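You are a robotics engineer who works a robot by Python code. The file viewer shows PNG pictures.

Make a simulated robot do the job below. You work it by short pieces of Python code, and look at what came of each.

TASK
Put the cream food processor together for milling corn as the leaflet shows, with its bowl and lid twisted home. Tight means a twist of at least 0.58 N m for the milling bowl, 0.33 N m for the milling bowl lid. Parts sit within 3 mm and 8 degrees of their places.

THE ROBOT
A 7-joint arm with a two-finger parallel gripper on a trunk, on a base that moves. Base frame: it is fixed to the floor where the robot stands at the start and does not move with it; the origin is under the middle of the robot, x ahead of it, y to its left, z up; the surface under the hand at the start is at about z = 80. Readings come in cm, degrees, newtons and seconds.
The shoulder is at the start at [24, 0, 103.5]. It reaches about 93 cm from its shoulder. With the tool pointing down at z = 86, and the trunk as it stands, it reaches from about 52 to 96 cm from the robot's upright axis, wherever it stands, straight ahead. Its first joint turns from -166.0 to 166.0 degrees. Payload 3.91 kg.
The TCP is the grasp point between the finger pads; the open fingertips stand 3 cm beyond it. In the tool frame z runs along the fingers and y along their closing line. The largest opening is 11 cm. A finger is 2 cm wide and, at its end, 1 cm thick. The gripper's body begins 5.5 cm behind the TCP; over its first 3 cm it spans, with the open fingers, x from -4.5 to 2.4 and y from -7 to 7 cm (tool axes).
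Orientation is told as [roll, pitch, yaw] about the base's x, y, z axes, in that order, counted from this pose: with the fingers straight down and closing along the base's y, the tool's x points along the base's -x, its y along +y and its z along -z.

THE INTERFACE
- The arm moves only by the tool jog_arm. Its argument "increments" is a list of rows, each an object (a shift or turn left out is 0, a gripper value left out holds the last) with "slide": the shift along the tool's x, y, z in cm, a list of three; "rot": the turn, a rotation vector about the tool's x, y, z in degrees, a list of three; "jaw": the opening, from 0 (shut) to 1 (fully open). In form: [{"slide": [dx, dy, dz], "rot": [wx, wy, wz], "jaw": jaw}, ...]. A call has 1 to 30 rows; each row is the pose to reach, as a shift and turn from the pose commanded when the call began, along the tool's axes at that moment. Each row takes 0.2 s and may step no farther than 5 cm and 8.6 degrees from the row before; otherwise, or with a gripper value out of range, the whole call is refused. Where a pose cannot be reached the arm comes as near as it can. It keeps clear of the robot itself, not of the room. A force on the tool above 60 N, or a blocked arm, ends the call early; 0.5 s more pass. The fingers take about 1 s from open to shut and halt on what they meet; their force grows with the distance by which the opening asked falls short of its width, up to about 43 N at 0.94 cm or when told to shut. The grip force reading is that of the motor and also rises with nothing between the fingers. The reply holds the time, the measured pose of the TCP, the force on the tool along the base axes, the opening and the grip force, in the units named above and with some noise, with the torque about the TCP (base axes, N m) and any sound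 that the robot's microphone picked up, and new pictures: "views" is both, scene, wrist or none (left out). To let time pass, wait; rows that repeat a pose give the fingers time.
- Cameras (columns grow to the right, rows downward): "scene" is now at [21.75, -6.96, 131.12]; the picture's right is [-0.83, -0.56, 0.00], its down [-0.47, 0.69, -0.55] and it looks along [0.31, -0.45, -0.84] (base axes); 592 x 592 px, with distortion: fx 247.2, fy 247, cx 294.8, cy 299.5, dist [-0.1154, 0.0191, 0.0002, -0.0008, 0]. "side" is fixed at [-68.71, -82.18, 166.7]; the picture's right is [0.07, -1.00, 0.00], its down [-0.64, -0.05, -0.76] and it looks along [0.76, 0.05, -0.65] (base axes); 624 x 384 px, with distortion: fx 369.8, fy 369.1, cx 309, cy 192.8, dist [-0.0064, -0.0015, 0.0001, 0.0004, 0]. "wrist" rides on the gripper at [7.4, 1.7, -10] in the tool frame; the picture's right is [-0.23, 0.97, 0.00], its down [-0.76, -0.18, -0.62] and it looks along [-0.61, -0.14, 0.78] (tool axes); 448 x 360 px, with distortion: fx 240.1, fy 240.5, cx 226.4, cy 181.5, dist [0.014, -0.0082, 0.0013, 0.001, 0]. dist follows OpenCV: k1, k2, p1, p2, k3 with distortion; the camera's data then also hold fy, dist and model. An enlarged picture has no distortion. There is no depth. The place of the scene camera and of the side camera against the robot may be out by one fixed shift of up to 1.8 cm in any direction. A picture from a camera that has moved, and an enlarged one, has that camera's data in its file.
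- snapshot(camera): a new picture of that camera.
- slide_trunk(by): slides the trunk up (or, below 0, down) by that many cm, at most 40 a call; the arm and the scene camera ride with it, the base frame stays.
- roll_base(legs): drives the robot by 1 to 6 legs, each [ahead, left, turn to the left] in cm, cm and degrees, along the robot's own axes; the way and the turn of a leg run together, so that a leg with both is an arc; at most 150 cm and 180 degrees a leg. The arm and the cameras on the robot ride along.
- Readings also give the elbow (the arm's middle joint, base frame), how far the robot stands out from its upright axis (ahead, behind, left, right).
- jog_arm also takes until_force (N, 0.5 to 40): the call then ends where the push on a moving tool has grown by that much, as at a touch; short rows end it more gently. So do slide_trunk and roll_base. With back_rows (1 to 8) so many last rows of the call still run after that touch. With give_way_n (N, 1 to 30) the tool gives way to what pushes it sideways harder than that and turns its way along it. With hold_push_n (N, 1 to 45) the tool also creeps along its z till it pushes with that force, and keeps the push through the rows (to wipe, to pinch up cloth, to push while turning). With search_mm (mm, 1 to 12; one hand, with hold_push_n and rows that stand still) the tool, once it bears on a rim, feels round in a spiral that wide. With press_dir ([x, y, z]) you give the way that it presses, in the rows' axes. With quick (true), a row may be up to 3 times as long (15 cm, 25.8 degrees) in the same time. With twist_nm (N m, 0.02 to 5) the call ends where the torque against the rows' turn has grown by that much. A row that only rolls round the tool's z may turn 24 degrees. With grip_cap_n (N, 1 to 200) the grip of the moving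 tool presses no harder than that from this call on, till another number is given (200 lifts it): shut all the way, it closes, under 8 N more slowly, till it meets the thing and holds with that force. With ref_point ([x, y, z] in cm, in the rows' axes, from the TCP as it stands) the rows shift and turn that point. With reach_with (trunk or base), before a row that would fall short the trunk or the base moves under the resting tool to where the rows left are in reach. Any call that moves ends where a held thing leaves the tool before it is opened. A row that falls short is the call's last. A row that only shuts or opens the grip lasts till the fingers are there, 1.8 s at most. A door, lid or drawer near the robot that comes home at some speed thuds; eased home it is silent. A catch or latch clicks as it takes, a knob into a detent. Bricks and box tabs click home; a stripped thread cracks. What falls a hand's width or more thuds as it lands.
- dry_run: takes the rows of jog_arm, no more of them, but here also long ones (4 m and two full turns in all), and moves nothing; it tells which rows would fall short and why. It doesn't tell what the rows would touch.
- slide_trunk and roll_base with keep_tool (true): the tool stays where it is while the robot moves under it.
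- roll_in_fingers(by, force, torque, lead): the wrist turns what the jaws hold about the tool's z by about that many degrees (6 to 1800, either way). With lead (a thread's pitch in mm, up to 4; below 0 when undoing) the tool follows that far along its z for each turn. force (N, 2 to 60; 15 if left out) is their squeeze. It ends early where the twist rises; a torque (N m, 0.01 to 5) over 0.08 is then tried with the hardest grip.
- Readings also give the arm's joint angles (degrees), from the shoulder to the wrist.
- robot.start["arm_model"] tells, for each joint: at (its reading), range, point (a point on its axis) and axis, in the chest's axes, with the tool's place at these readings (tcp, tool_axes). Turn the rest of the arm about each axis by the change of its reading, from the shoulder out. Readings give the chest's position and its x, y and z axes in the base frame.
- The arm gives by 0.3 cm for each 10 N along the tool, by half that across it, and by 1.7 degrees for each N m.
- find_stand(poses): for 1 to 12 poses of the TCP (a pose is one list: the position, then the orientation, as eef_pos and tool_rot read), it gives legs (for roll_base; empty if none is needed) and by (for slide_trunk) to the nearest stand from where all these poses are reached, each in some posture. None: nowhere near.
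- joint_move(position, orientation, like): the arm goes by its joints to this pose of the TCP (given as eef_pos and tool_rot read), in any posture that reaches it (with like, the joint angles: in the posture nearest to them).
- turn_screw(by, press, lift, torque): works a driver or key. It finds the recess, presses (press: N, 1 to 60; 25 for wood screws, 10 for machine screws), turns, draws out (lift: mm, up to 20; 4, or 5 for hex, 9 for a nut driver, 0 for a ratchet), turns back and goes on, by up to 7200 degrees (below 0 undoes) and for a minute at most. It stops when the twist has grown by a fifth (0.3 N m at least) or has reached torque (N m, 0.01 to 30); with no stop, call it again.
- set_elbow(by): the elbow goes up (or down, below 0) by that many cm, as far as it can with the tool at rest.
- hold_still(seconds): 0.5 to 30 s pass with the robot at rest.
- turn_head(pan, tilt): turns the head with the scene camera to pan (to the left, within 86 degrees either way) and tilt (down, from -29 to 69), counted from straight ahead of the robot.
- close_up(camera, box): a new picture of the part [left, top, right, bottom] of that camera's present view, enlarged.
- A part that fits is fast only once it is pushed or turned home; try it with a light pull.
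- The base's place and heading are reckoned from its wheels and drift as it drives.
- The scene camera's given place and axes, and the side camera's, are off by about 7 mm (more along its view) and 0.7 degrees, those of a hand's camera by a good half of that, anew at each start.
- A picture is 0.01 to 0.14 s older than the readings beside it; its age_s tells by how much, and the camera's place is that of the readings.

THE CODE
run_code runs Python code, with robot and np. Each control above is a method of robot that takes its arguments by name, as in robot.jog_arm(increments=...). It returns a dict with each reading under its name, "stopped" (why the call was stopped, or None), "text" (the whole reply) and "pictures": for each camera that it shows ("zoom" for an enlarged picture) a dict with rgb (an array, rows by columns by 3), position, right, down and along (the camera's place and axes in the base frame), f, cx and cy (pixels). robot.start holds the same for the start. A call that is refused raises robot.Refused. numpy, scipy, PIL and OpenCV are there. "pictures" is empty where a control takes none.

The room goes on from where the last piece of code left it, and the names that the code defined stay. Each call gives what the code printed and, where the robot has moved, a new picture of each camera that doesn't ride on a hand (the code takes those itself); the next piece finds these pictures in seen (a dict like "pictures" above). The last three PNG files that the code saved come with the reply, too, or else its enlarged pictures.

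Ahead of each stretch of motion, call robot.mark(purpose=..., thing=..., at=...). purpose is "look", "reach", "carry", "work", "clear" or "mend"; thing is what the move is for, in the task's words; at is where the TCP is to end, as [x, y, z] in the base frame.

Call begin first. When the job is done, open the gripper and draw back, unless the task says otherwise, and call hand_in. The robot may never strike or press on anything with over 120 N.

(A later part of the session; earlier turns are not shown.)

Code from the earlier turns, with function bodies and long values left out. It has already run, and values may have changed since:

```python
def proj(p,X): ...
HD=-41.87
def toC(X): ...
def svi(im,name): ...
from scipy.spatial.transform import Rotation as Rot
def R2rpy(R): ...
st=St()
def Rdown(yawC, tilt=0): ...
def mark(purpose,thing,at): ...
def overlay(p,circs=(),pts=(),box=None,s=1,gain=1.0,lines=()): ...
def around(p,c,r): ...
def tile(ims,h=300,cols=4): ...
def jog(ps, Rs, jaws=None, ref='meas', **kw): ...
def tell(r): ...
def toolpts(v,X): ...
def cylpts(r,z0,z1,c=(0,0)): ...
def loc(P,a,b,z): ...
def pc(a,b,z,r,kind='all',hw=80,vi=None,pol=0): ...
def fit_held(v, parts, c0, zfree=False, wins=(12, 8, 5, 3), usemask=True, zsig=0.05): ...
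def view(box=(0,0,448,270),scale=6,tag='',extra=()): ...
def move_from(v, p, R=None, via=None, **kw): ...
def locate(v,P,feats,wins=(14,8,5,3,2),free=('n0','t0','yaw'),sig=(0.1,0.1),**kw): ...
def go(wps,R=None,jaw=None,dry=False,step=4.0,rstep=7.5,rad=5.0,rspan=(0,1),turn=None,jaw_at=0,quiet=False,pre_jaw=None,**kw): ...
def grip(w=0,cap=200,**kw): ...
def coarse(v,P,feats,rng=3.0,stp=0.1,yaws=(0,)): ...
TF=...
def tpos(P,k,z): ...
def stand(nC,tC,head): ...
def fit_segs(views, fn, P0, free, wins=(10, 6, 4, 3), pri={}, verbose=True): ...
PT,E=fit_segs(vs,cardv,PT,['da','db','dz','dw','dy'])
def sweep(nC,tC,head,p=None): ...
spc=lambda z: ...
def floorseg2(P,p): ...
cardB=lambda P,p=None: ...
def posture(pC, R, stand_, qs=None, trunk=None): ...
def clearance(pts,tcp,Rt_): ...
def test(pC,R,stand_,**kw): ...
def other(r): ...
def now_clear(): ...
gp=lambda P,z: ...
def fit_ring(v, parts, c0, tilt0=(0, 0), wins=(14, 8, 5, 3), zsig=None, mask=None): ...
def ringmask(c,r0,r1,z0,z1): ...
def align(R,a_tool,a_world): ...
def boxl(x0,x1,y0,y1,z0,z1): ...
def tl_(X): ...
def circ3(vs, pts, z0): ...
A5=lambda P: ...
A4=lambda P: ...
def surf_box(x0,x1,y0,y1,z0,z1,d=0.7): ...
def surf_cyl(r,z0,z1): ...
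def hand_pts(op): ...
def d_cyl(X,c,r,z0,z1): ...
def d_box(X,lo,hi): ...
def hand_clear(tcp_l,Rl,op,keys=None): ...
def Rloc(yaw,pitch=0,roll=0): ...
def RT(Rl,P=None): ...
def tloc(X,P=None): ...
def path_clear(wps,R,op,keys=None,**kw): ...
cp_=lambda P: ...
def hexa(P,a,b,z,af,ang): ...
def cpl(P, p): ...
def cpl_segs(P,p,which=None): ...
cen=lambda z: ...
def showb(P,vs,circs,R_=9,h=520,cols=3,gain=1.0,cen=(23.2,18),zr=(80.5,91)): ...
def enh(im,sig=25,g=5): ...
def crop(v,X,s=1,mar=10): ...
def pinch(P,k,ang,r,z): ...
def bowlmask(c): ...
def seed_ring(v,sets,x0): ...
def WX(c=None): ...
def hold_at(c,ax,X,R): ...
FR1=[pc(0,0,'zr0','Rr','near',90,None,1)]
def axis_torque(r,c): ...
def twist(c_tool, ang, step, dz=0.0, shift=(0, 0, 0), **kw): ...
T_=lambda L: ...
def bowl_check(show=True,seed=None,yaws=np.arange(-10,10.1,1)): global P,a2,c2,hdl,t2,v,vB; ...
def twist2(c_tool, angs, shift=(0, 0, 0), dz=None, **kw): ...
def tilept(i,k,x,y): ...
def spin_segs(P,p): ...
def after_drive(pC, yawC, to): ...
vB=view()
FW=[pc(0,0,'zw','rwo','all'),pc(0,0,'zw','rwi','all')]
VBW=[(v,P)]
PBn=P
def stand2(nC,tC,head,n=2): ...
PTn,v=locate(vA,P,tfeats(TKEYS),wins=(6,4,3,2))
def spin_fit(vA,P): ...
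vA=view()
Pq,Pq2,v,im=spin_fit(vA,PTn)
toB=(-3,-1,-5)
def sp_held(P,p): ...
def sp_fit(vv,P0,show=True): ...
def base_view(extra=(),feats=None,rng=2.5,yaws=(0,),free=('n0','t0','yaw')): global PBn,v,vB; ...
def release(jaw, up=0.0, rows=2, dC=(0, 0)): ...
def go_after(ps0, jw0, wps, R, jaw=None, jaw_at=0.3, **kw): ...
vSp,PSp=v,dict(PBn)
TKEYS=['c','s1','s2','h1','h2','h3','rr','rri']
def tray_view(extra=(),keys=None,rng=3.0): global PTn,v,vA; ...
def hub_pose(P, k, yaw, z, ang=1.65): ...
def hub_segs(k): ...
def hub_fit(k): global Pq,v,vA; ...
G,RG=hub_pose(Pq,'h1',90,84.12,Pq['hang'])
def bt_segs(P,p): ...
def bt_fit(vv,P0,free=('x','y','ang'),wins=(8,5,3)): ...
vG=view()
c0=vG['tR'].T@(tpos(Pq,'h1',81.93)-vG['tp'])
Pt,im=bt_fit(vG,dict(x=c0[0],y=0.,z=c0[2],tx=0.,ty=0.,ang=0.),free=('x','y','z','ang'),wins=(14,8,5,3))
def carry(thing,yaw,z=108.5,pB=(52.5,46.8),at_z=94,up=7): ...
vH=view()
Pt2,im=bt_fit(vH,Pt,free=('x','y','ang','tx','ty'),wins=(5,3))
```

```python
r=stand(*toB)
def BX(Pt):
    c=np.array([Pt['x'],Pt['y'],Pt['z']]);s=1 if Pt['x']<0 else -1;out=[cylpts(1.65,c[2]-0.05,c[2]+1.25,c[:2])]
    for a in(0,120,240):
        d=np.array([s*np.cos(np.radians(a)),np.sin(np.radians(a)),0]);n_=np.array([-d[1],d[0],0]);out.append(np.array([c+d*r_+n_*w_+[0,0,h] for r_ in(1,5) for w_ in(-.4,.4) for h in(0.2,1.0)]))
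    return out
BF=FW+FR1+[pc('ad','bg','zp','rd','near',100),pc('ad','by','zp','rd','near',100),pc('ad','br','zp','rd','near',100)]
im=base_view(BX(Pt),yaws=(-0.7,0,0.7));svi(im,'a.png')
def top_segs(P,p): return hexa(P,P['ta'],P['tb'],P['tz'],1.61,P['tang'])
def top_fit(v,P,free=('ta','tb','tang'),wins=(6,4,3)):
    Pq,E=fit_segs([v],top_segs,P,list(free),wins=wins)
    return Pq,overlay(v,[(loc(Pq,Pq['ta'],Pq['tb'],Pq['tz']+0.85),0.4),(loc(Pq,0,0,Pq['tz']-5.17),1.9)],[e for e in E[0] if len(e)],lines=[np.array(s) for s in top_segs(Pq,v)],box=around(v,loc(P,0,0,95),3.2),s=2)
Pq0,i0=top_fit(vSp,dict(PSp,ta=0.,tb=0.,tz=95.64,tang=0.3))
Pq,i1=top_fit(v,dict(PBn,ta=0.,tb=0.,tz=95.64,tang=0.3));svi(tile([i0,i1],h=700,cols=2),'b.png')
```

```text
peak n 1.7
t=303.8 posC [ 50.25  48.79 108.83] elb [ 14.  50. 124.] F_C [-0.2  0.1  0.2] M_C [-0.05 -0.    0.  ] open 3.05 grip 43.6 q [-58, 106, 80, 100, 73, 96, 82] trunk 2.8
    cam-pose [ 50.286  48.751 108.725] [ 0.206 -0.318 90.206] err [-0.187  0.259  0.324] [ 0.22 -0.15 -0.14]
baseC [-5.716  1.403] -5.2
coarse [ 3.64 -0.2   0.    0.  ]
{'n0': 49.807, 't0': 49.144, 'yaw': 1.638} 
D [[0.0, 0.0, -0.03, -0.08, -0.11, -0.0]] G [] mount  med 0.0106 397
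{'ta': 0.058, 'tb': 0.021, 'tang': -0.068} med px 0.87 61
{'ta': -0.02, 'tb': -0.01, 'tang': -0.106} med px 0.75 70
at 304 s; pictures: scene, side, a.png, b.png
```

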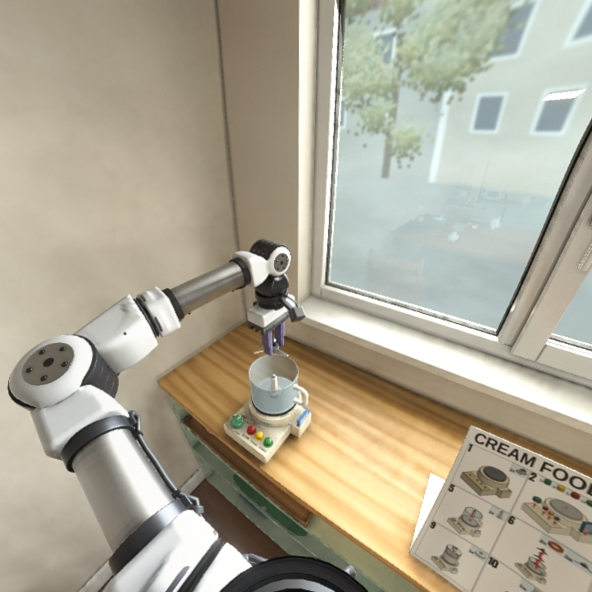

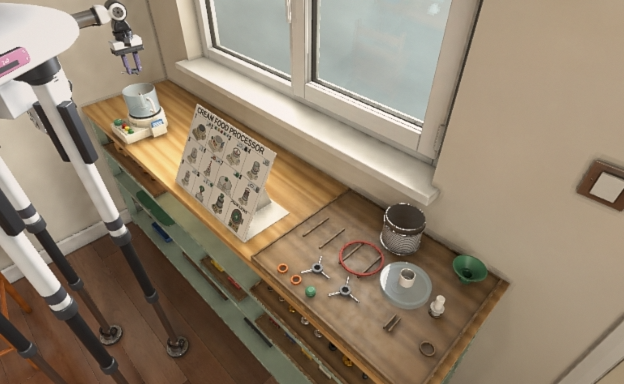

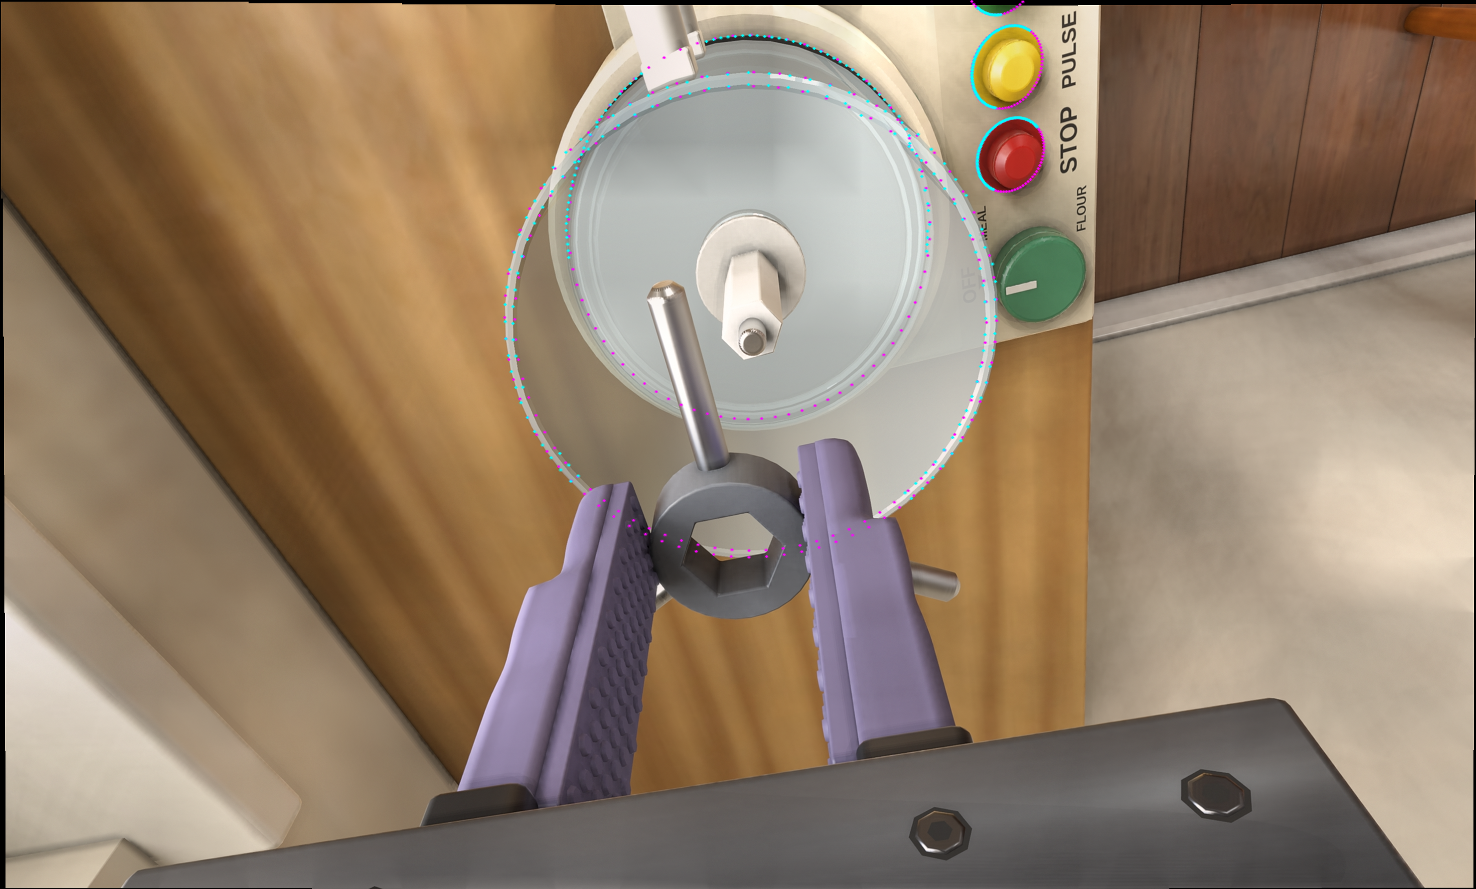

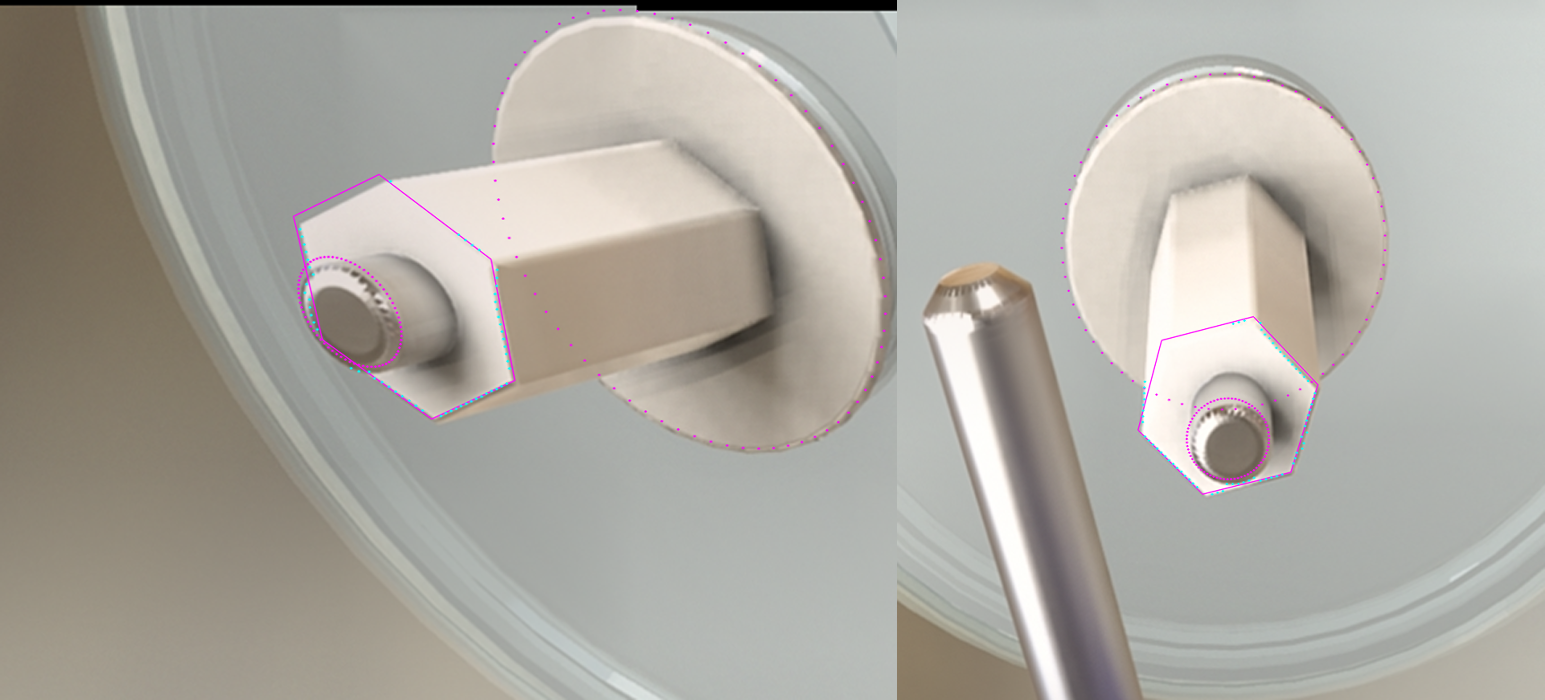

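```python
Pt=dict(Pt2,tx=0.,ty=0.)
def held_c(Pt): return np.array([Pt['x'],Pt['y'],Pt['z']])
RB=RT(Rloc(90+0.2),PBn);tp=loc(PBn,0,0,96.15+1.15)-RB@held_c(Pt)
r=move_from(v,tp,RB,via=[tp+[0,0,4]],step=3.0)
def over_spindle(Pt,extra,fit=bt_fit,h=1.15,rng=0.5):
    global Pt3,off
    im=base_view(extra,rng=rng);Pt3,im2=fit(vB,Pt,free=('x','y','ang') if fit is bt_fit else ('x','y'),wins=(5,3))
    c=toolpts(v,held_c(Pt3));off=tloc(c,PBn);print('part top at',off,'foot',round(off[2]-h,2),R2rpy(v['tR'])-[0,0,HD+PBn['yaw']])
    return overlay(v,[(loc(PBn,0,0,96.52),0.4),(loc(PBn,0,0,96.62),0.3),(loc(PBn,0,0,90.47),1.9)],lines=[np.array(s) for s in hexa(PBn,0,0,95.66,1.61,0)],box=around(v,loc(PBn,0,0,96),3.6),s=1.6)
svi(over_spindle(Pt,BX(Pt)),'a.png')
```

```text
t=305.8 posC [49.89 48.37 99.51] elb [ 14.  51. 120.] F_C [-0.9  0.5 -0.7] M_C [ 0.02 -0.01  0.03] open 3.05 grip 42.7 q [-59, 100, 88, 106, 80, 89, 78] trunk 2.8
    cam-pose [49.718 48.511 99.579] [ 0.008  0.008 91.752] err [-0.316  0.229  0.382] [ 0.15 -0.25 -0.22]
coarse [ 3.32 -0.1  -0.    0.  ]
{'n0': 49.72, 't0': 49.128, 'yaw': 1.677} 
D [[0.0, -0.0, -0.11, 0.02, -0.07, -0.0]] G [] mount  med 0.006 377
{'x': -0.585, 'y': 0.007, 'ang': -0.03} med px 0.33 353
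part top at [ 0.038 -0.089 97.207] foot 96.06 [-0.03  -0.057 90.075]
at 306 s; pictures: scene, side, a.png
```

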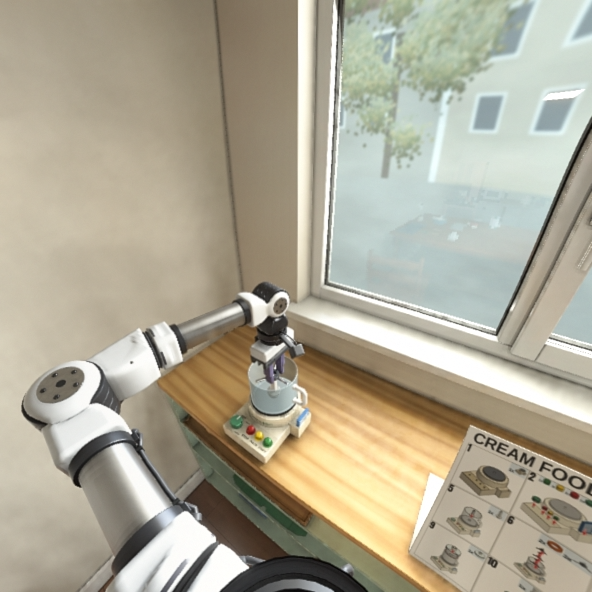

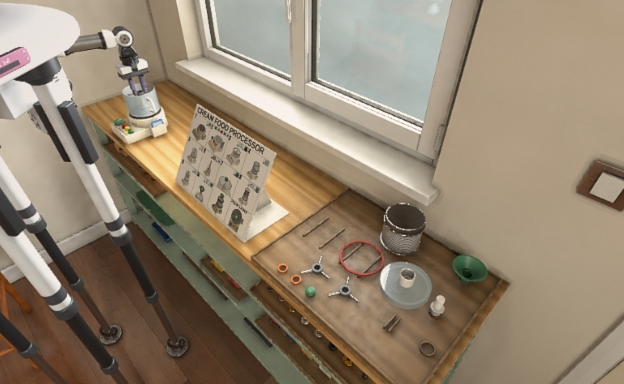

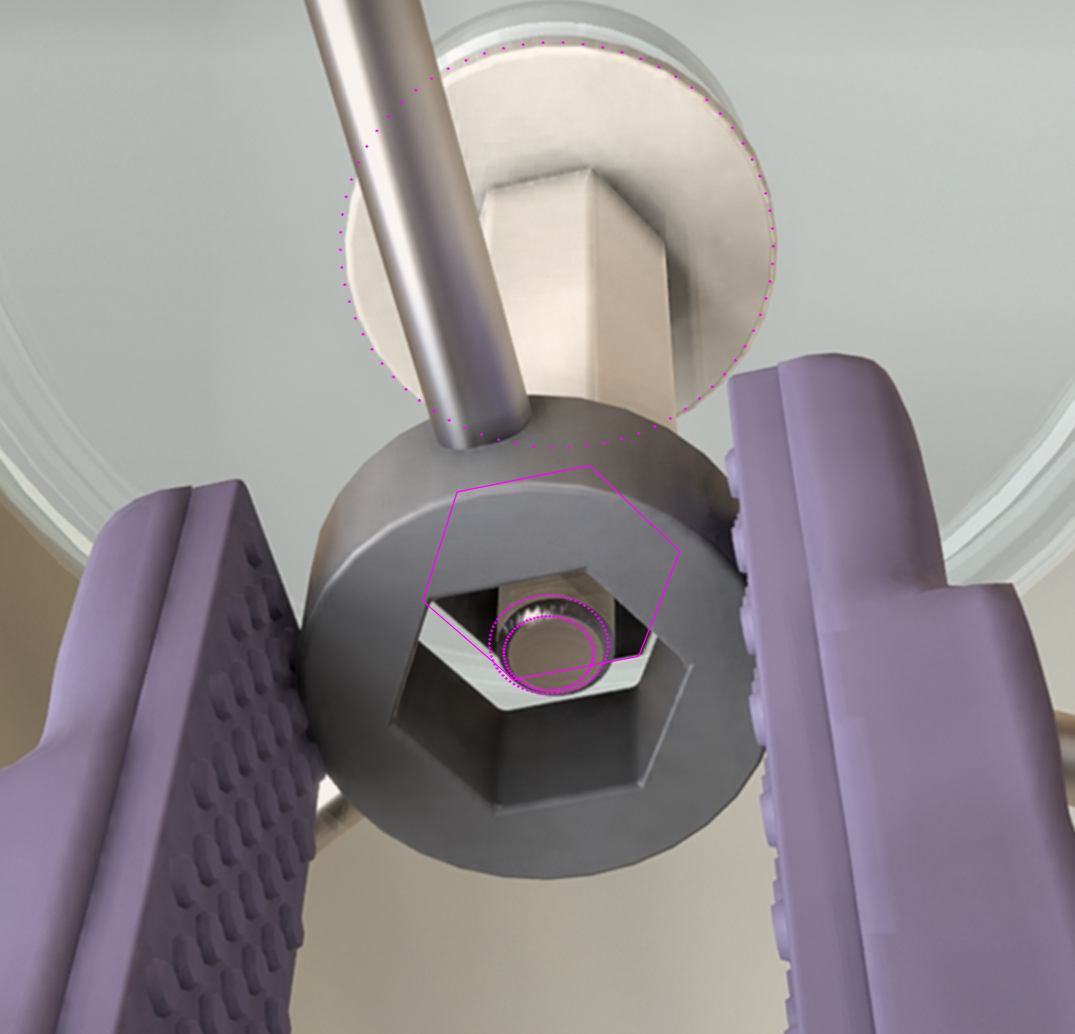

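```python
def slide_on(d0,total,force=6,entry=0.9,**kw):
    zs=list(np.linspace(0.15,entry,int(round(entry/0.15))));rest=total-0.35-entry
    if rest>0.2: zs+=list(entry+np.linspace(0,rest,int(np.ceil(rest/0.48))+1)[1:])
    zs+=list(zs[-1]+np.arange(1,6)*0.16)
    ps=[st.cp+np.asarray(d0)+[0,0,-z] for z in [0.05]+zs]
    r=jog(ps,[st.cR]*len(ps),ref='cmd',until_force=force,**kw);tell(r);print(r.get('heard'));return r
d=loc(PBn,-0.03,0.01,0)-loc(PBn,off[0],off[1],0)
r=slide_on(d,off[2]-1.15-90.55)
svi(over_spindle(Pt,BX(Pt)),'a.png')
```

```text
t=310.4 posC [49.85 48.42 94.1 ] elb [ 14.  52. 117.] F_C [ 0.5 -2.8 -0.5] M_C [-0.07 -0.04  0.  ] open 3.05 grip 42.9 q [-59, 96, 93, 106, 85, 85, 78] trunk 2.8
   STOP: stopped in row 21: the force on the tool changed by as much as was asked; the commanded pose now lies on the row's line, as far along as the tool got {}
    cam-pose [49.837 48.597 94.111] [-0.049  0.083 91.671] err [0. 0. 0.] [0. 0. 0.]
None
coarse [ 2.7  0.1 -0.   0. ]
{'n0': 49.799, 't0': 49.112, 'yaw': 1.605} 
D [[0.0, 0.0, -0.02, 0.04, -0.07, 0.0]] G [] mount  med 0.0044 305
{'x': -0.587, 'y': 0.008, 'ang': 0.068} med px 0.37 236
part top at [ 0.02   0.002 91.847] foot 90.7 [-0.075  0.008 90.065]
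at 310 s; pictures: scene, side, a.png
```

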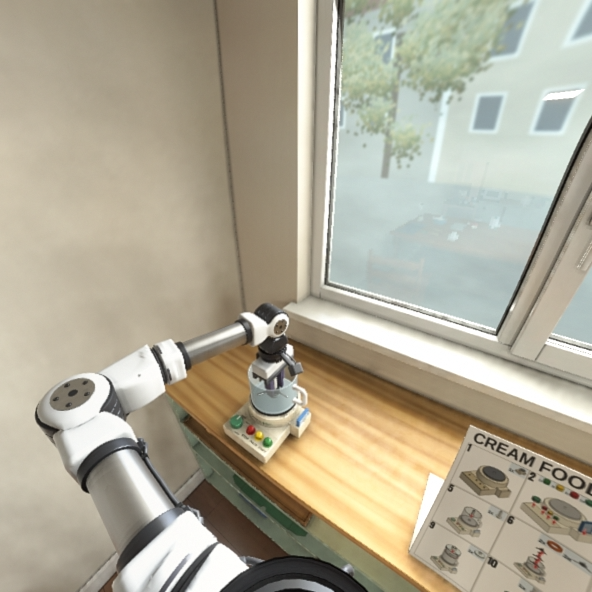

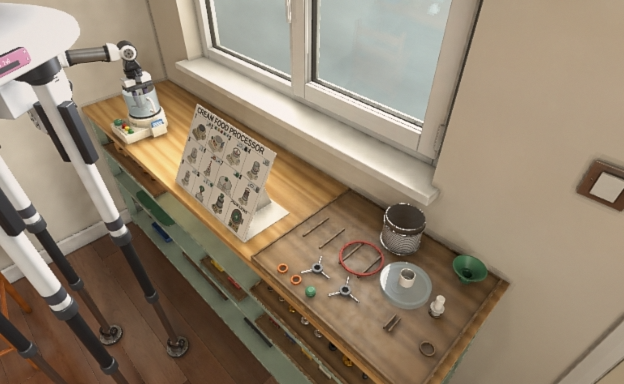

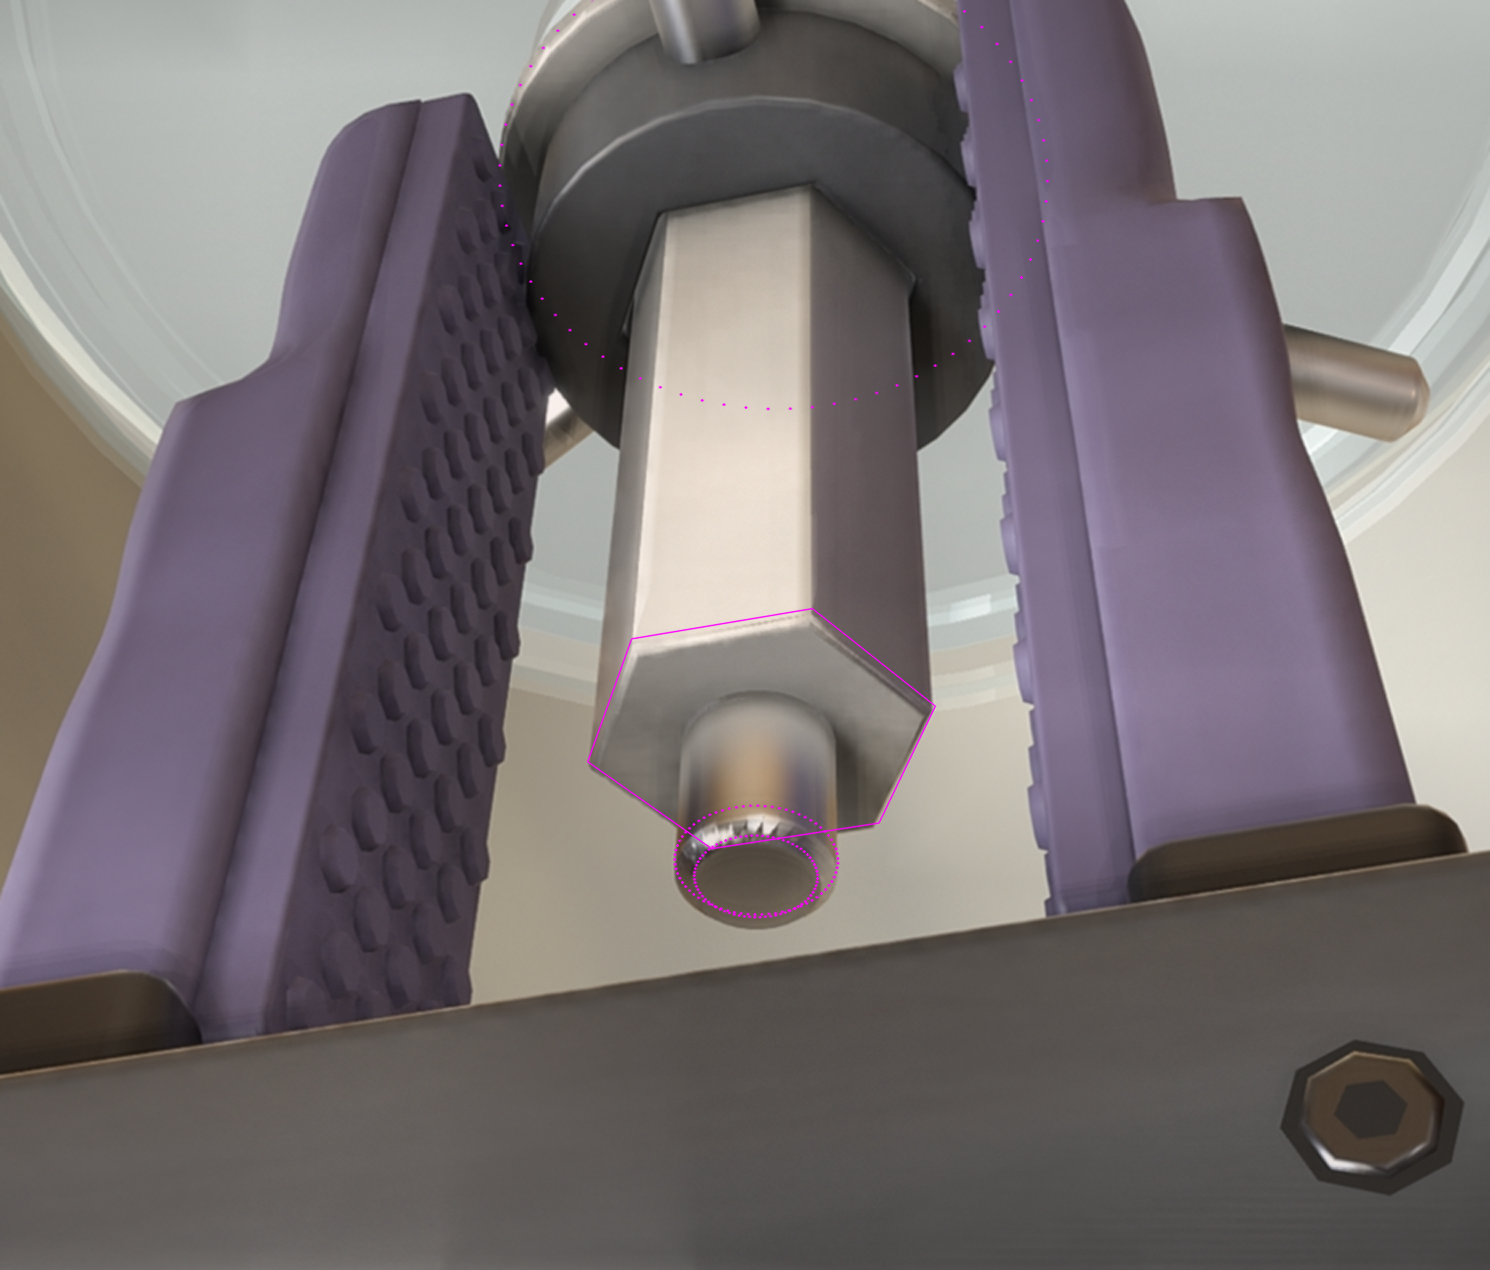

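```python
def leave(thing,to,pC,yawC,jaw0,jaw1,unload=0.0,up=9.5,rows=2):
    top,yw=after_drive(pC,yawC,to);mark('clear',thing,top)
    p=st.cp+[0,0,unload];ps0=([p] if unload>0.3 else [])+[p]*rows;jw=([None] if unload>0.3 else [])+[jaw0/11]*rows
    r=go_after(ps0,jw,[p+[0,0,up],top],Rdown(yw),jaw=jaw1,jaw_at=0.6,rspan=(0.35,1),rad=4);sweep(*to);return r
toS=(-8,-42,-62)
test([44.8,-55,84.1],Rdown(30),toS,qs=np.array([-65,92,98,115,90,82,70.]))
leave('beater',toS,[47.5,-55,112.5],32,4.2,4.2)
im=base_view(rng=0.5);svi(im,'a.png');VBW.append((v,dict(PBn)))
```

```text
(-8, -42, -62) q [-80, 89, 108, 139, 104, 79, 70] err 0.00 elbow [ 36. -21. 112.] {'upper': 15.7, 'fore': 9.7, 'hand': 8.7, 'cam': 18.5}
t=313.8 posC [ 35.76  40.71 112.41] elb [  1.  47. 126.] F_C [ 0.3 -0.2  0.7] M_C [ 0.01 -0.02 -0.02] open 4.12 grip 0.0 q [-81, 107, 65, 127, 61, 99, 76] trunk 2.8
    cam-pose [ 35.884  40.785 112.456] [ 0.347 -0.126 88.36 ] err [ 0.299  0.097 -0.044] [0.33 0.16 0.11]
swing: max n 55.1, nearest to leaflet top 3.6, end [ 47.6 -54.5]
coarse [ 4.19 -0.    0.1   0.  ]
{'n0': 49.774, 't0': 49.189, 'yaw': 1.546} 
D [[0.0, -0.0, -0.13, 0.07, 0.02, 0.0]] G [] mount  med 0.0067 436
at 314 s; pictures: scene, side, a.png
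```

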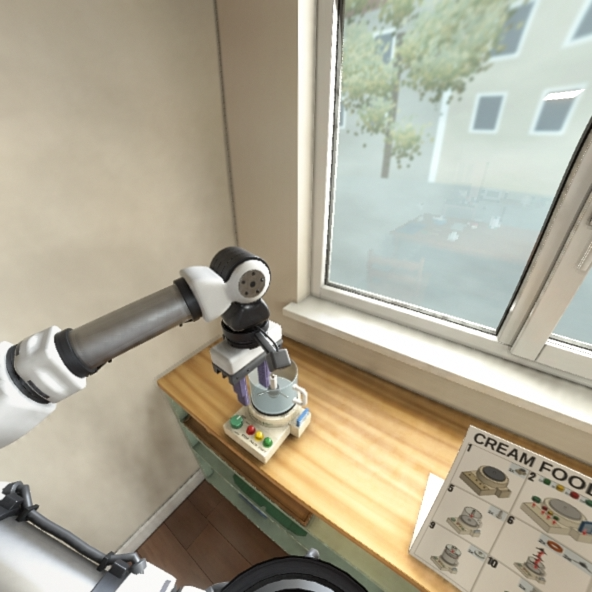

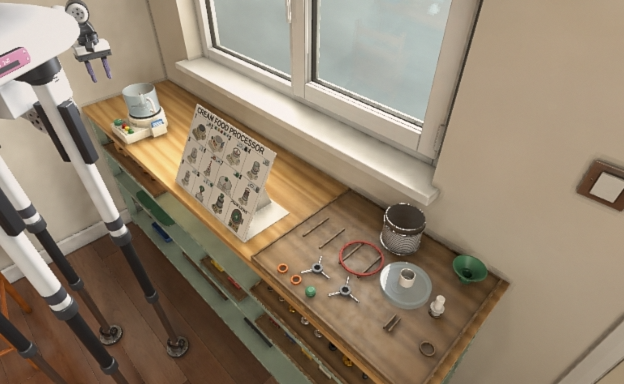

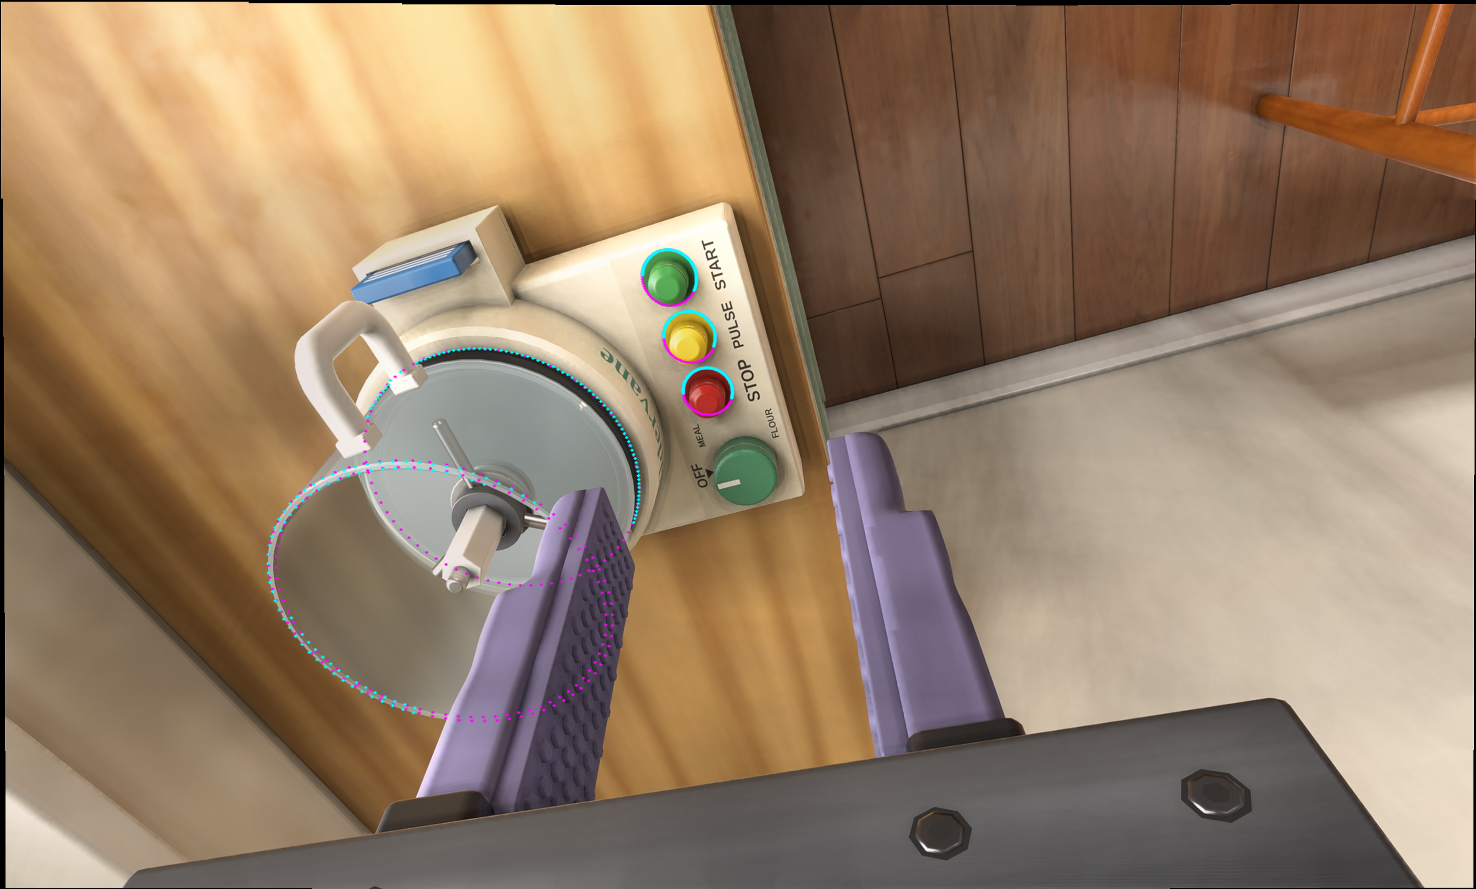

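```python
mark('reach','spacer',tpos(PTn,'s1',84.05))
r=stand(*toS)
i0=tray_view();print(TF['s1'][0][0](PT)[0][2],TF['s1'][1][0](PT)[0][2])
RG=RT(Rloc(31.5));G=tpos(PTn,'s1',84.05)
r=move_from(v,G+[0,0,1.6],RG,via=[G+[0,0,9]],step=3.8);now_clear()
def ring_fit(k,feats,top,rr=3):
    global vA,v,Pq
    vA=view();Pq,v=locate(vA,PTn,feats,wins=(16,10,6,4,3),free=(k+'a',k+'b'),sig=(0.02,0.02),n=80);print('tcp',tloc(v['tp']))
    return overlay(v,[f[0](Pq) for f in feats],v['E'],box=around(v,tpos(Pq,k,top),rr),s=2)
svi(i0,'a.png');svi(ring_fit('s1',TF['s1'],81.5),'b.png')
```

```text
peak n 0.0
t=317.6 posC [ 45.43 -51.01 112.48] elb [ 31. -19. 126.] F_C [0.9 0.4 0.2] M_C [-0.04 -0.01 -0.05] open 4.12 grip 0.1 q [-81, 107, 65, 127, 61, 99, 76] trunk 2.8
    cam-pose [ 45.584 -50.873 112.527] [ 0.416 -0.069 33.022] err [ 0.25  -0.191 -0.044] [ 0.32 -0.18  0.11]
baseC [-10.338 -39.347] -60.1
coarse [ 4.04 -0.4   0.2   0.  ]
{'n0': 51.815, 't0': -69.657, 'yaw': 0.604} 
D [[-0.0, -0.0, -0.01, 0.09, 0.06, 0.0]] G [] mount  med 0.0057 481
80.80717284981687 81.44444032831903
t=319.9 posC [ 41.35 -52.71  85.6 ] elb [ 34. -18. 113.] F_C [ 0.1 -0.  -0.5] M_C [-0.04 -0.02  0.03] open 4.12 grip 0.1 q [-78, 91, 106, 141, 102, 79, 65] trunk 2.8
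    cam-pose [ 41.316 -52.538  85.544] [-0.055  0.213 32.061] err [ 0.103 -0.007 -0.183] [0.4  0.1  0.07]
clear {'upper': 15.3, 'fore': 10.0, 'hand': 8.7, 'cam': 19.1}
{'s1a': -10.073, 's1b': 17.044} 
D [[-0.0, 0.0, -0.0, -0.0, 0.0, 0.0]] G [] mount  med 0.0187 77
tcp [-10.305  17.16   85.566]
at 320 s; pictures: scene, side, a.png, b.png
```

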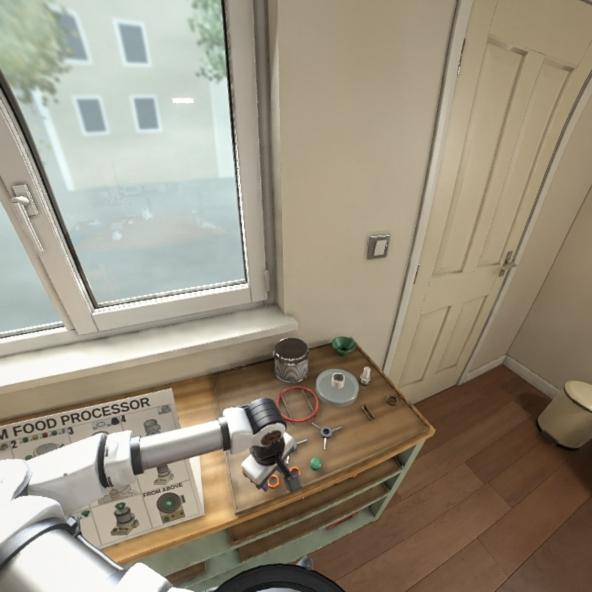

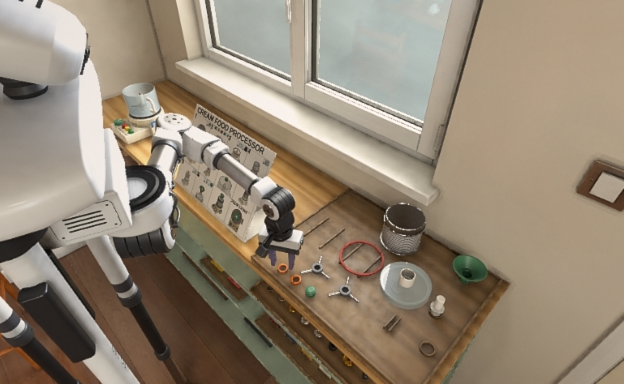

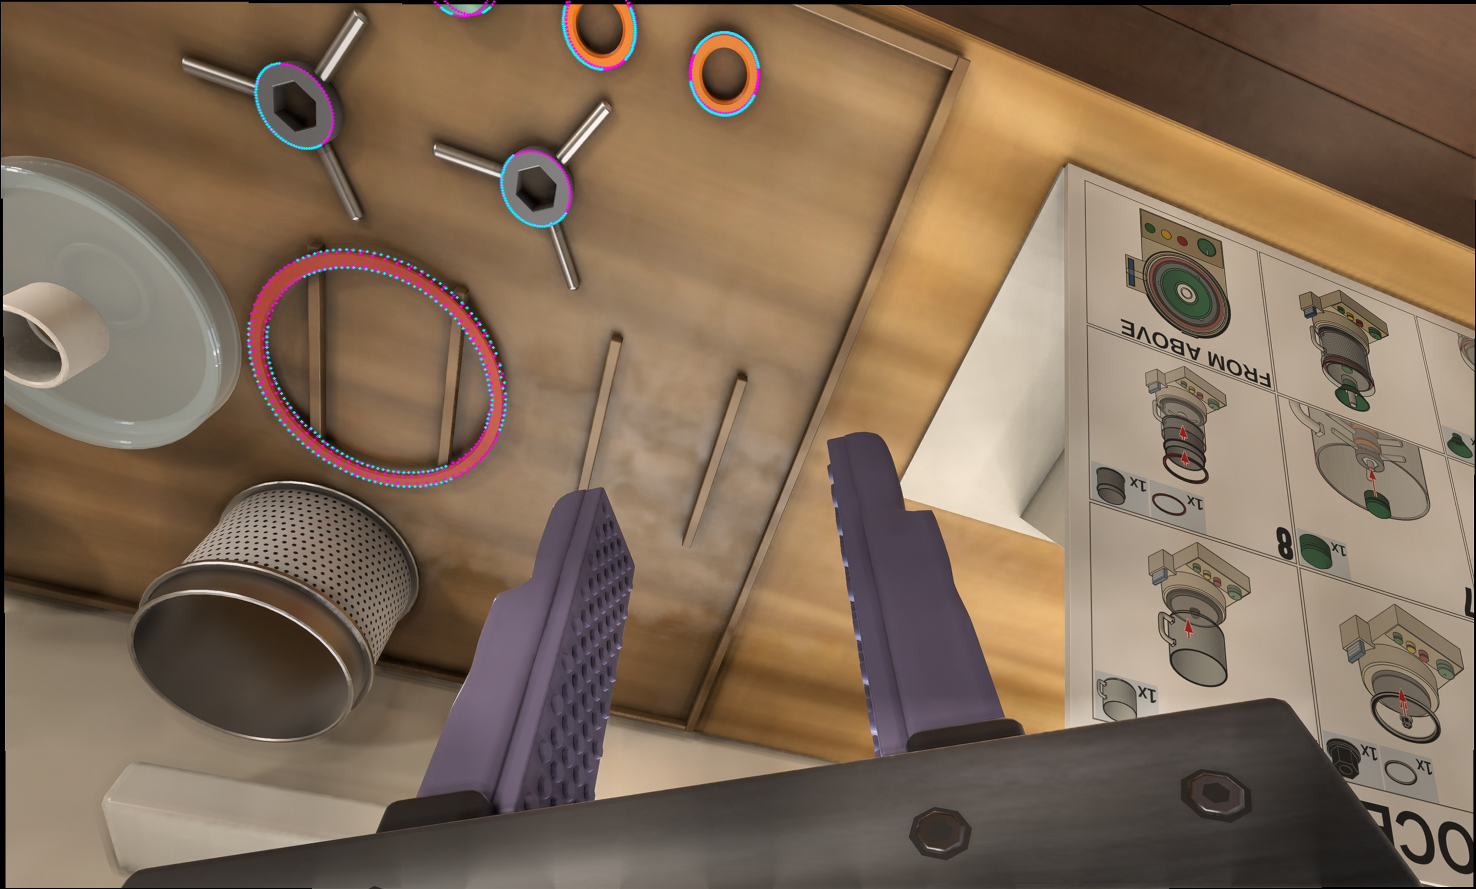

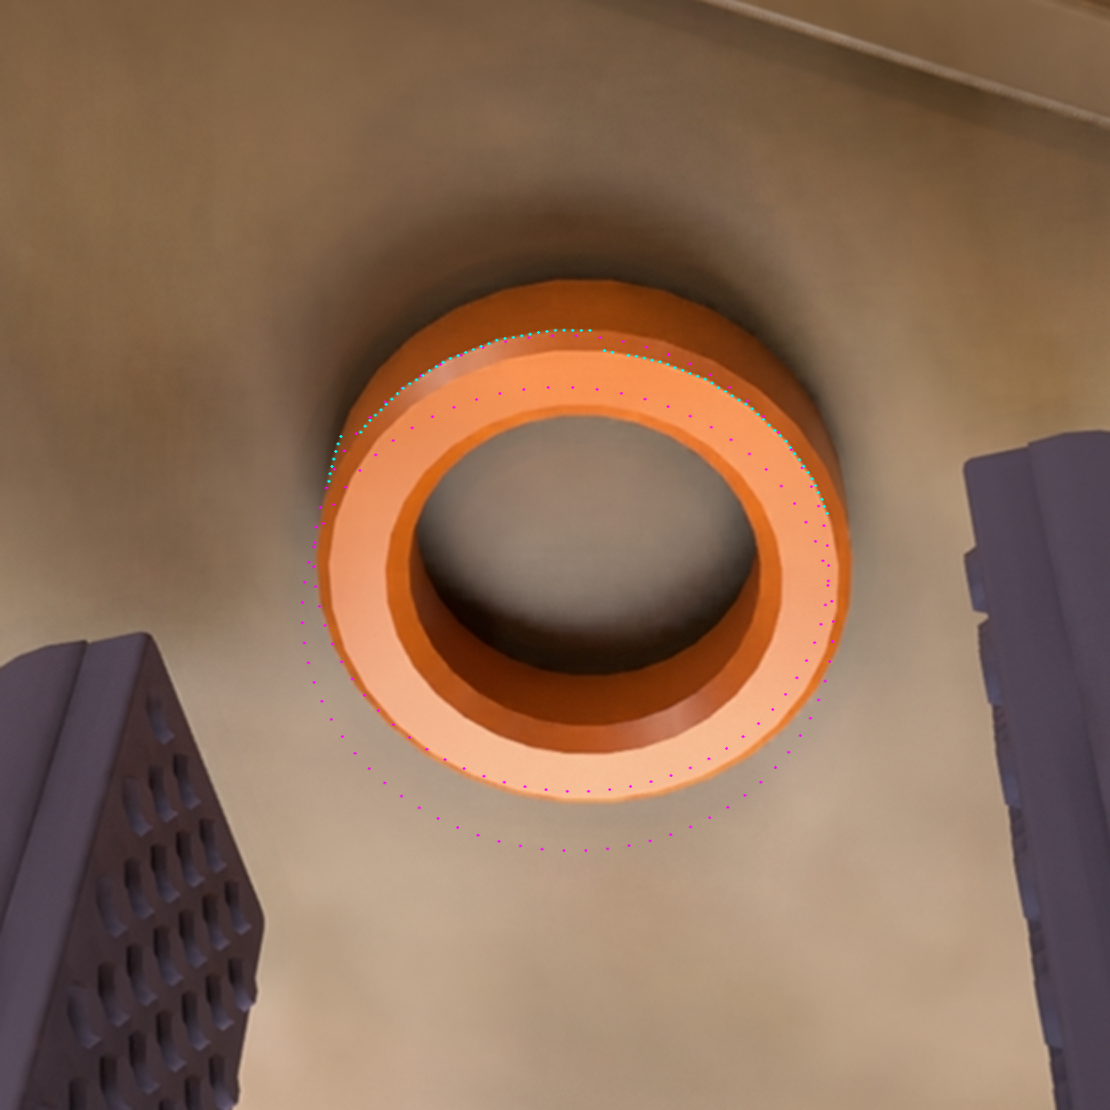

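```python
def ring_fit(k,feats,top,rr=3,new=True):
    global vA,v,Pq
    if new: vA=view()
    Pc_=coarse(vA,PTn,feats,rng=0.7,stp=0.04)
    Pq,v=locate(vA,Pc_,feats,wins=(5,4,3),free=('n0','t0'),sig=(0.02,0.02),n=80);print('tcp from part',toC(v['tp']-tpos(Pq,k,0)))
    return overlay(v,[f[0](Pq) for f in feats],v['E'],box=around(v,tpos(Pq,k,top),rr),s=2)
SPF=lambda k:[pc(k+'a',k+'b',80.85,1.49,'near',75),pc(k+'a',k+'b',81.44,1.49,'far',75),pc(k+'a',k+'b',81.44,0.98,'near',60),pc(k+'a',k+'b',80.85,0.98,'far',60)]
svi(ring_fit('s1',SPF('s1'),81.5,new=False),'b.png')
```

```text
coarse [ 4.61 -0.18  0.06  0.  ]
{'n0': 51.627, 't0': -69.614} 
D [[0.0, -0.0, 0.01, 0.0, 0.0, 0.0]] G [] mount  med 0.0044 320
tcp from part [ 0.117  0.128 85.58 ]
at 320 s; pictures: b.png
```

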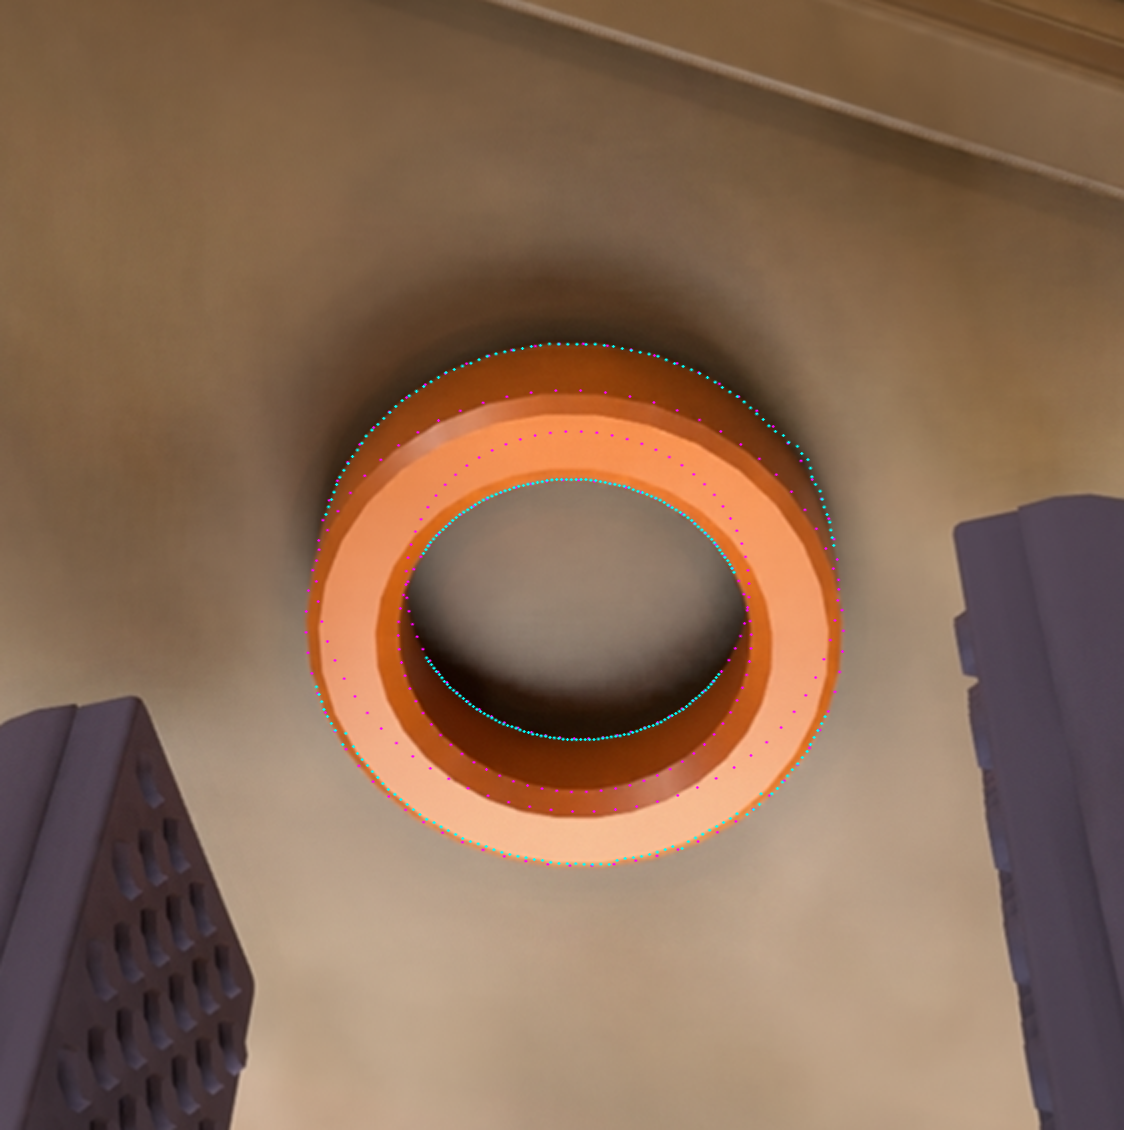

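```python
r=move_from(v,tpos(Pq,'s1',84.03),RG,step=1.0,jaw=3.7)
r=grip(0,200)
SPR=[(1.49,0.08,'near',55),(1.49,0.67,'far',55),(0.98,0.67,'near',60),(0.98,0.08,'far',60)]
vG=view();c0=vG['tR'].T@(tpos(Pq,'s1',80.77)-vG['tp']);print(c0)
cR_,i0=fit_held(vG,SPR,[c0[0],0,c0[2]],zfree=True,wins=(8,5,3),usemask=False)
TKEYS.remove('s1')
carry('spacer',90,at_z=95)
vH=view();cR2,i1=fit_held(vH,SPR,cR_,zfree=True,wins=(5,3),usemask=False);svi(tile([i0,i1],h=700,cols=2),'a.png')
```

```text
t=321.1 posC [ 41.32 -52.93  84.05] elb [ 34. -18. 113.] F_C [0.5 0.5 1.4] M_C [-0.01  0.01  0.  ] open 3.67 grip 0.1 q [-77, 90, 109, 141, 105, 78, 65] trunk 2.8
    cam-pose [ 41.205 -52.75   83.996] [-0.051  0.117 32.04 ] err [ 0.11  -0.091 -0.181] [0.37 0.22 0.  ]
t=321.9 posC [ 41.3  -52.96  84.05] elb [ 34. -18. 113.] F_C [-0.5 -1.1  0. ] M_C [-0.02  0.01  0.03] open 2.87 grip 42.9 q [-77, 90, 109, 141, 105, 78, 64] trunk 2.8
     {'mean force': [0.29, -0.27, 0.11]}
    cam-pose [ 41.31  -52.702  84.078] [ 0.15  -0.25  32.063] err [ 0.214 -0.043 -0.099] [ 0.5  -0.17  0.03]
[0.057 0.099 3.297]
held [ 0.055 -0.009  3.155] med 0.014 [40, 60, 60, 60]
t=324.5 posC [ 60.77 -57.84 108.43] elb [ 41. -28. 124.] F_C [ 0.3 -0.1 -0.5] M_C [-0.01  0.    0.02] open 2.87 grip 42.8 q [-58, 105, 80, 100, 74, 96, 82] trunk 2.8
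    cam-pose [ 60.664 -57.671 108.292] [ 0.101 -0.038 35.724] err [ 0.06  -0.127 -0.208] [ 0.1  -0.05 -0.12]
swing: max n 71.9, nearest to leaflet top 10.4, end [52.  47.4]
held [-0.064 -0.003  3.278] med 0.0029 [60, 60, 60, 60]
at 325 s; pictures: scene, side, a.png
```

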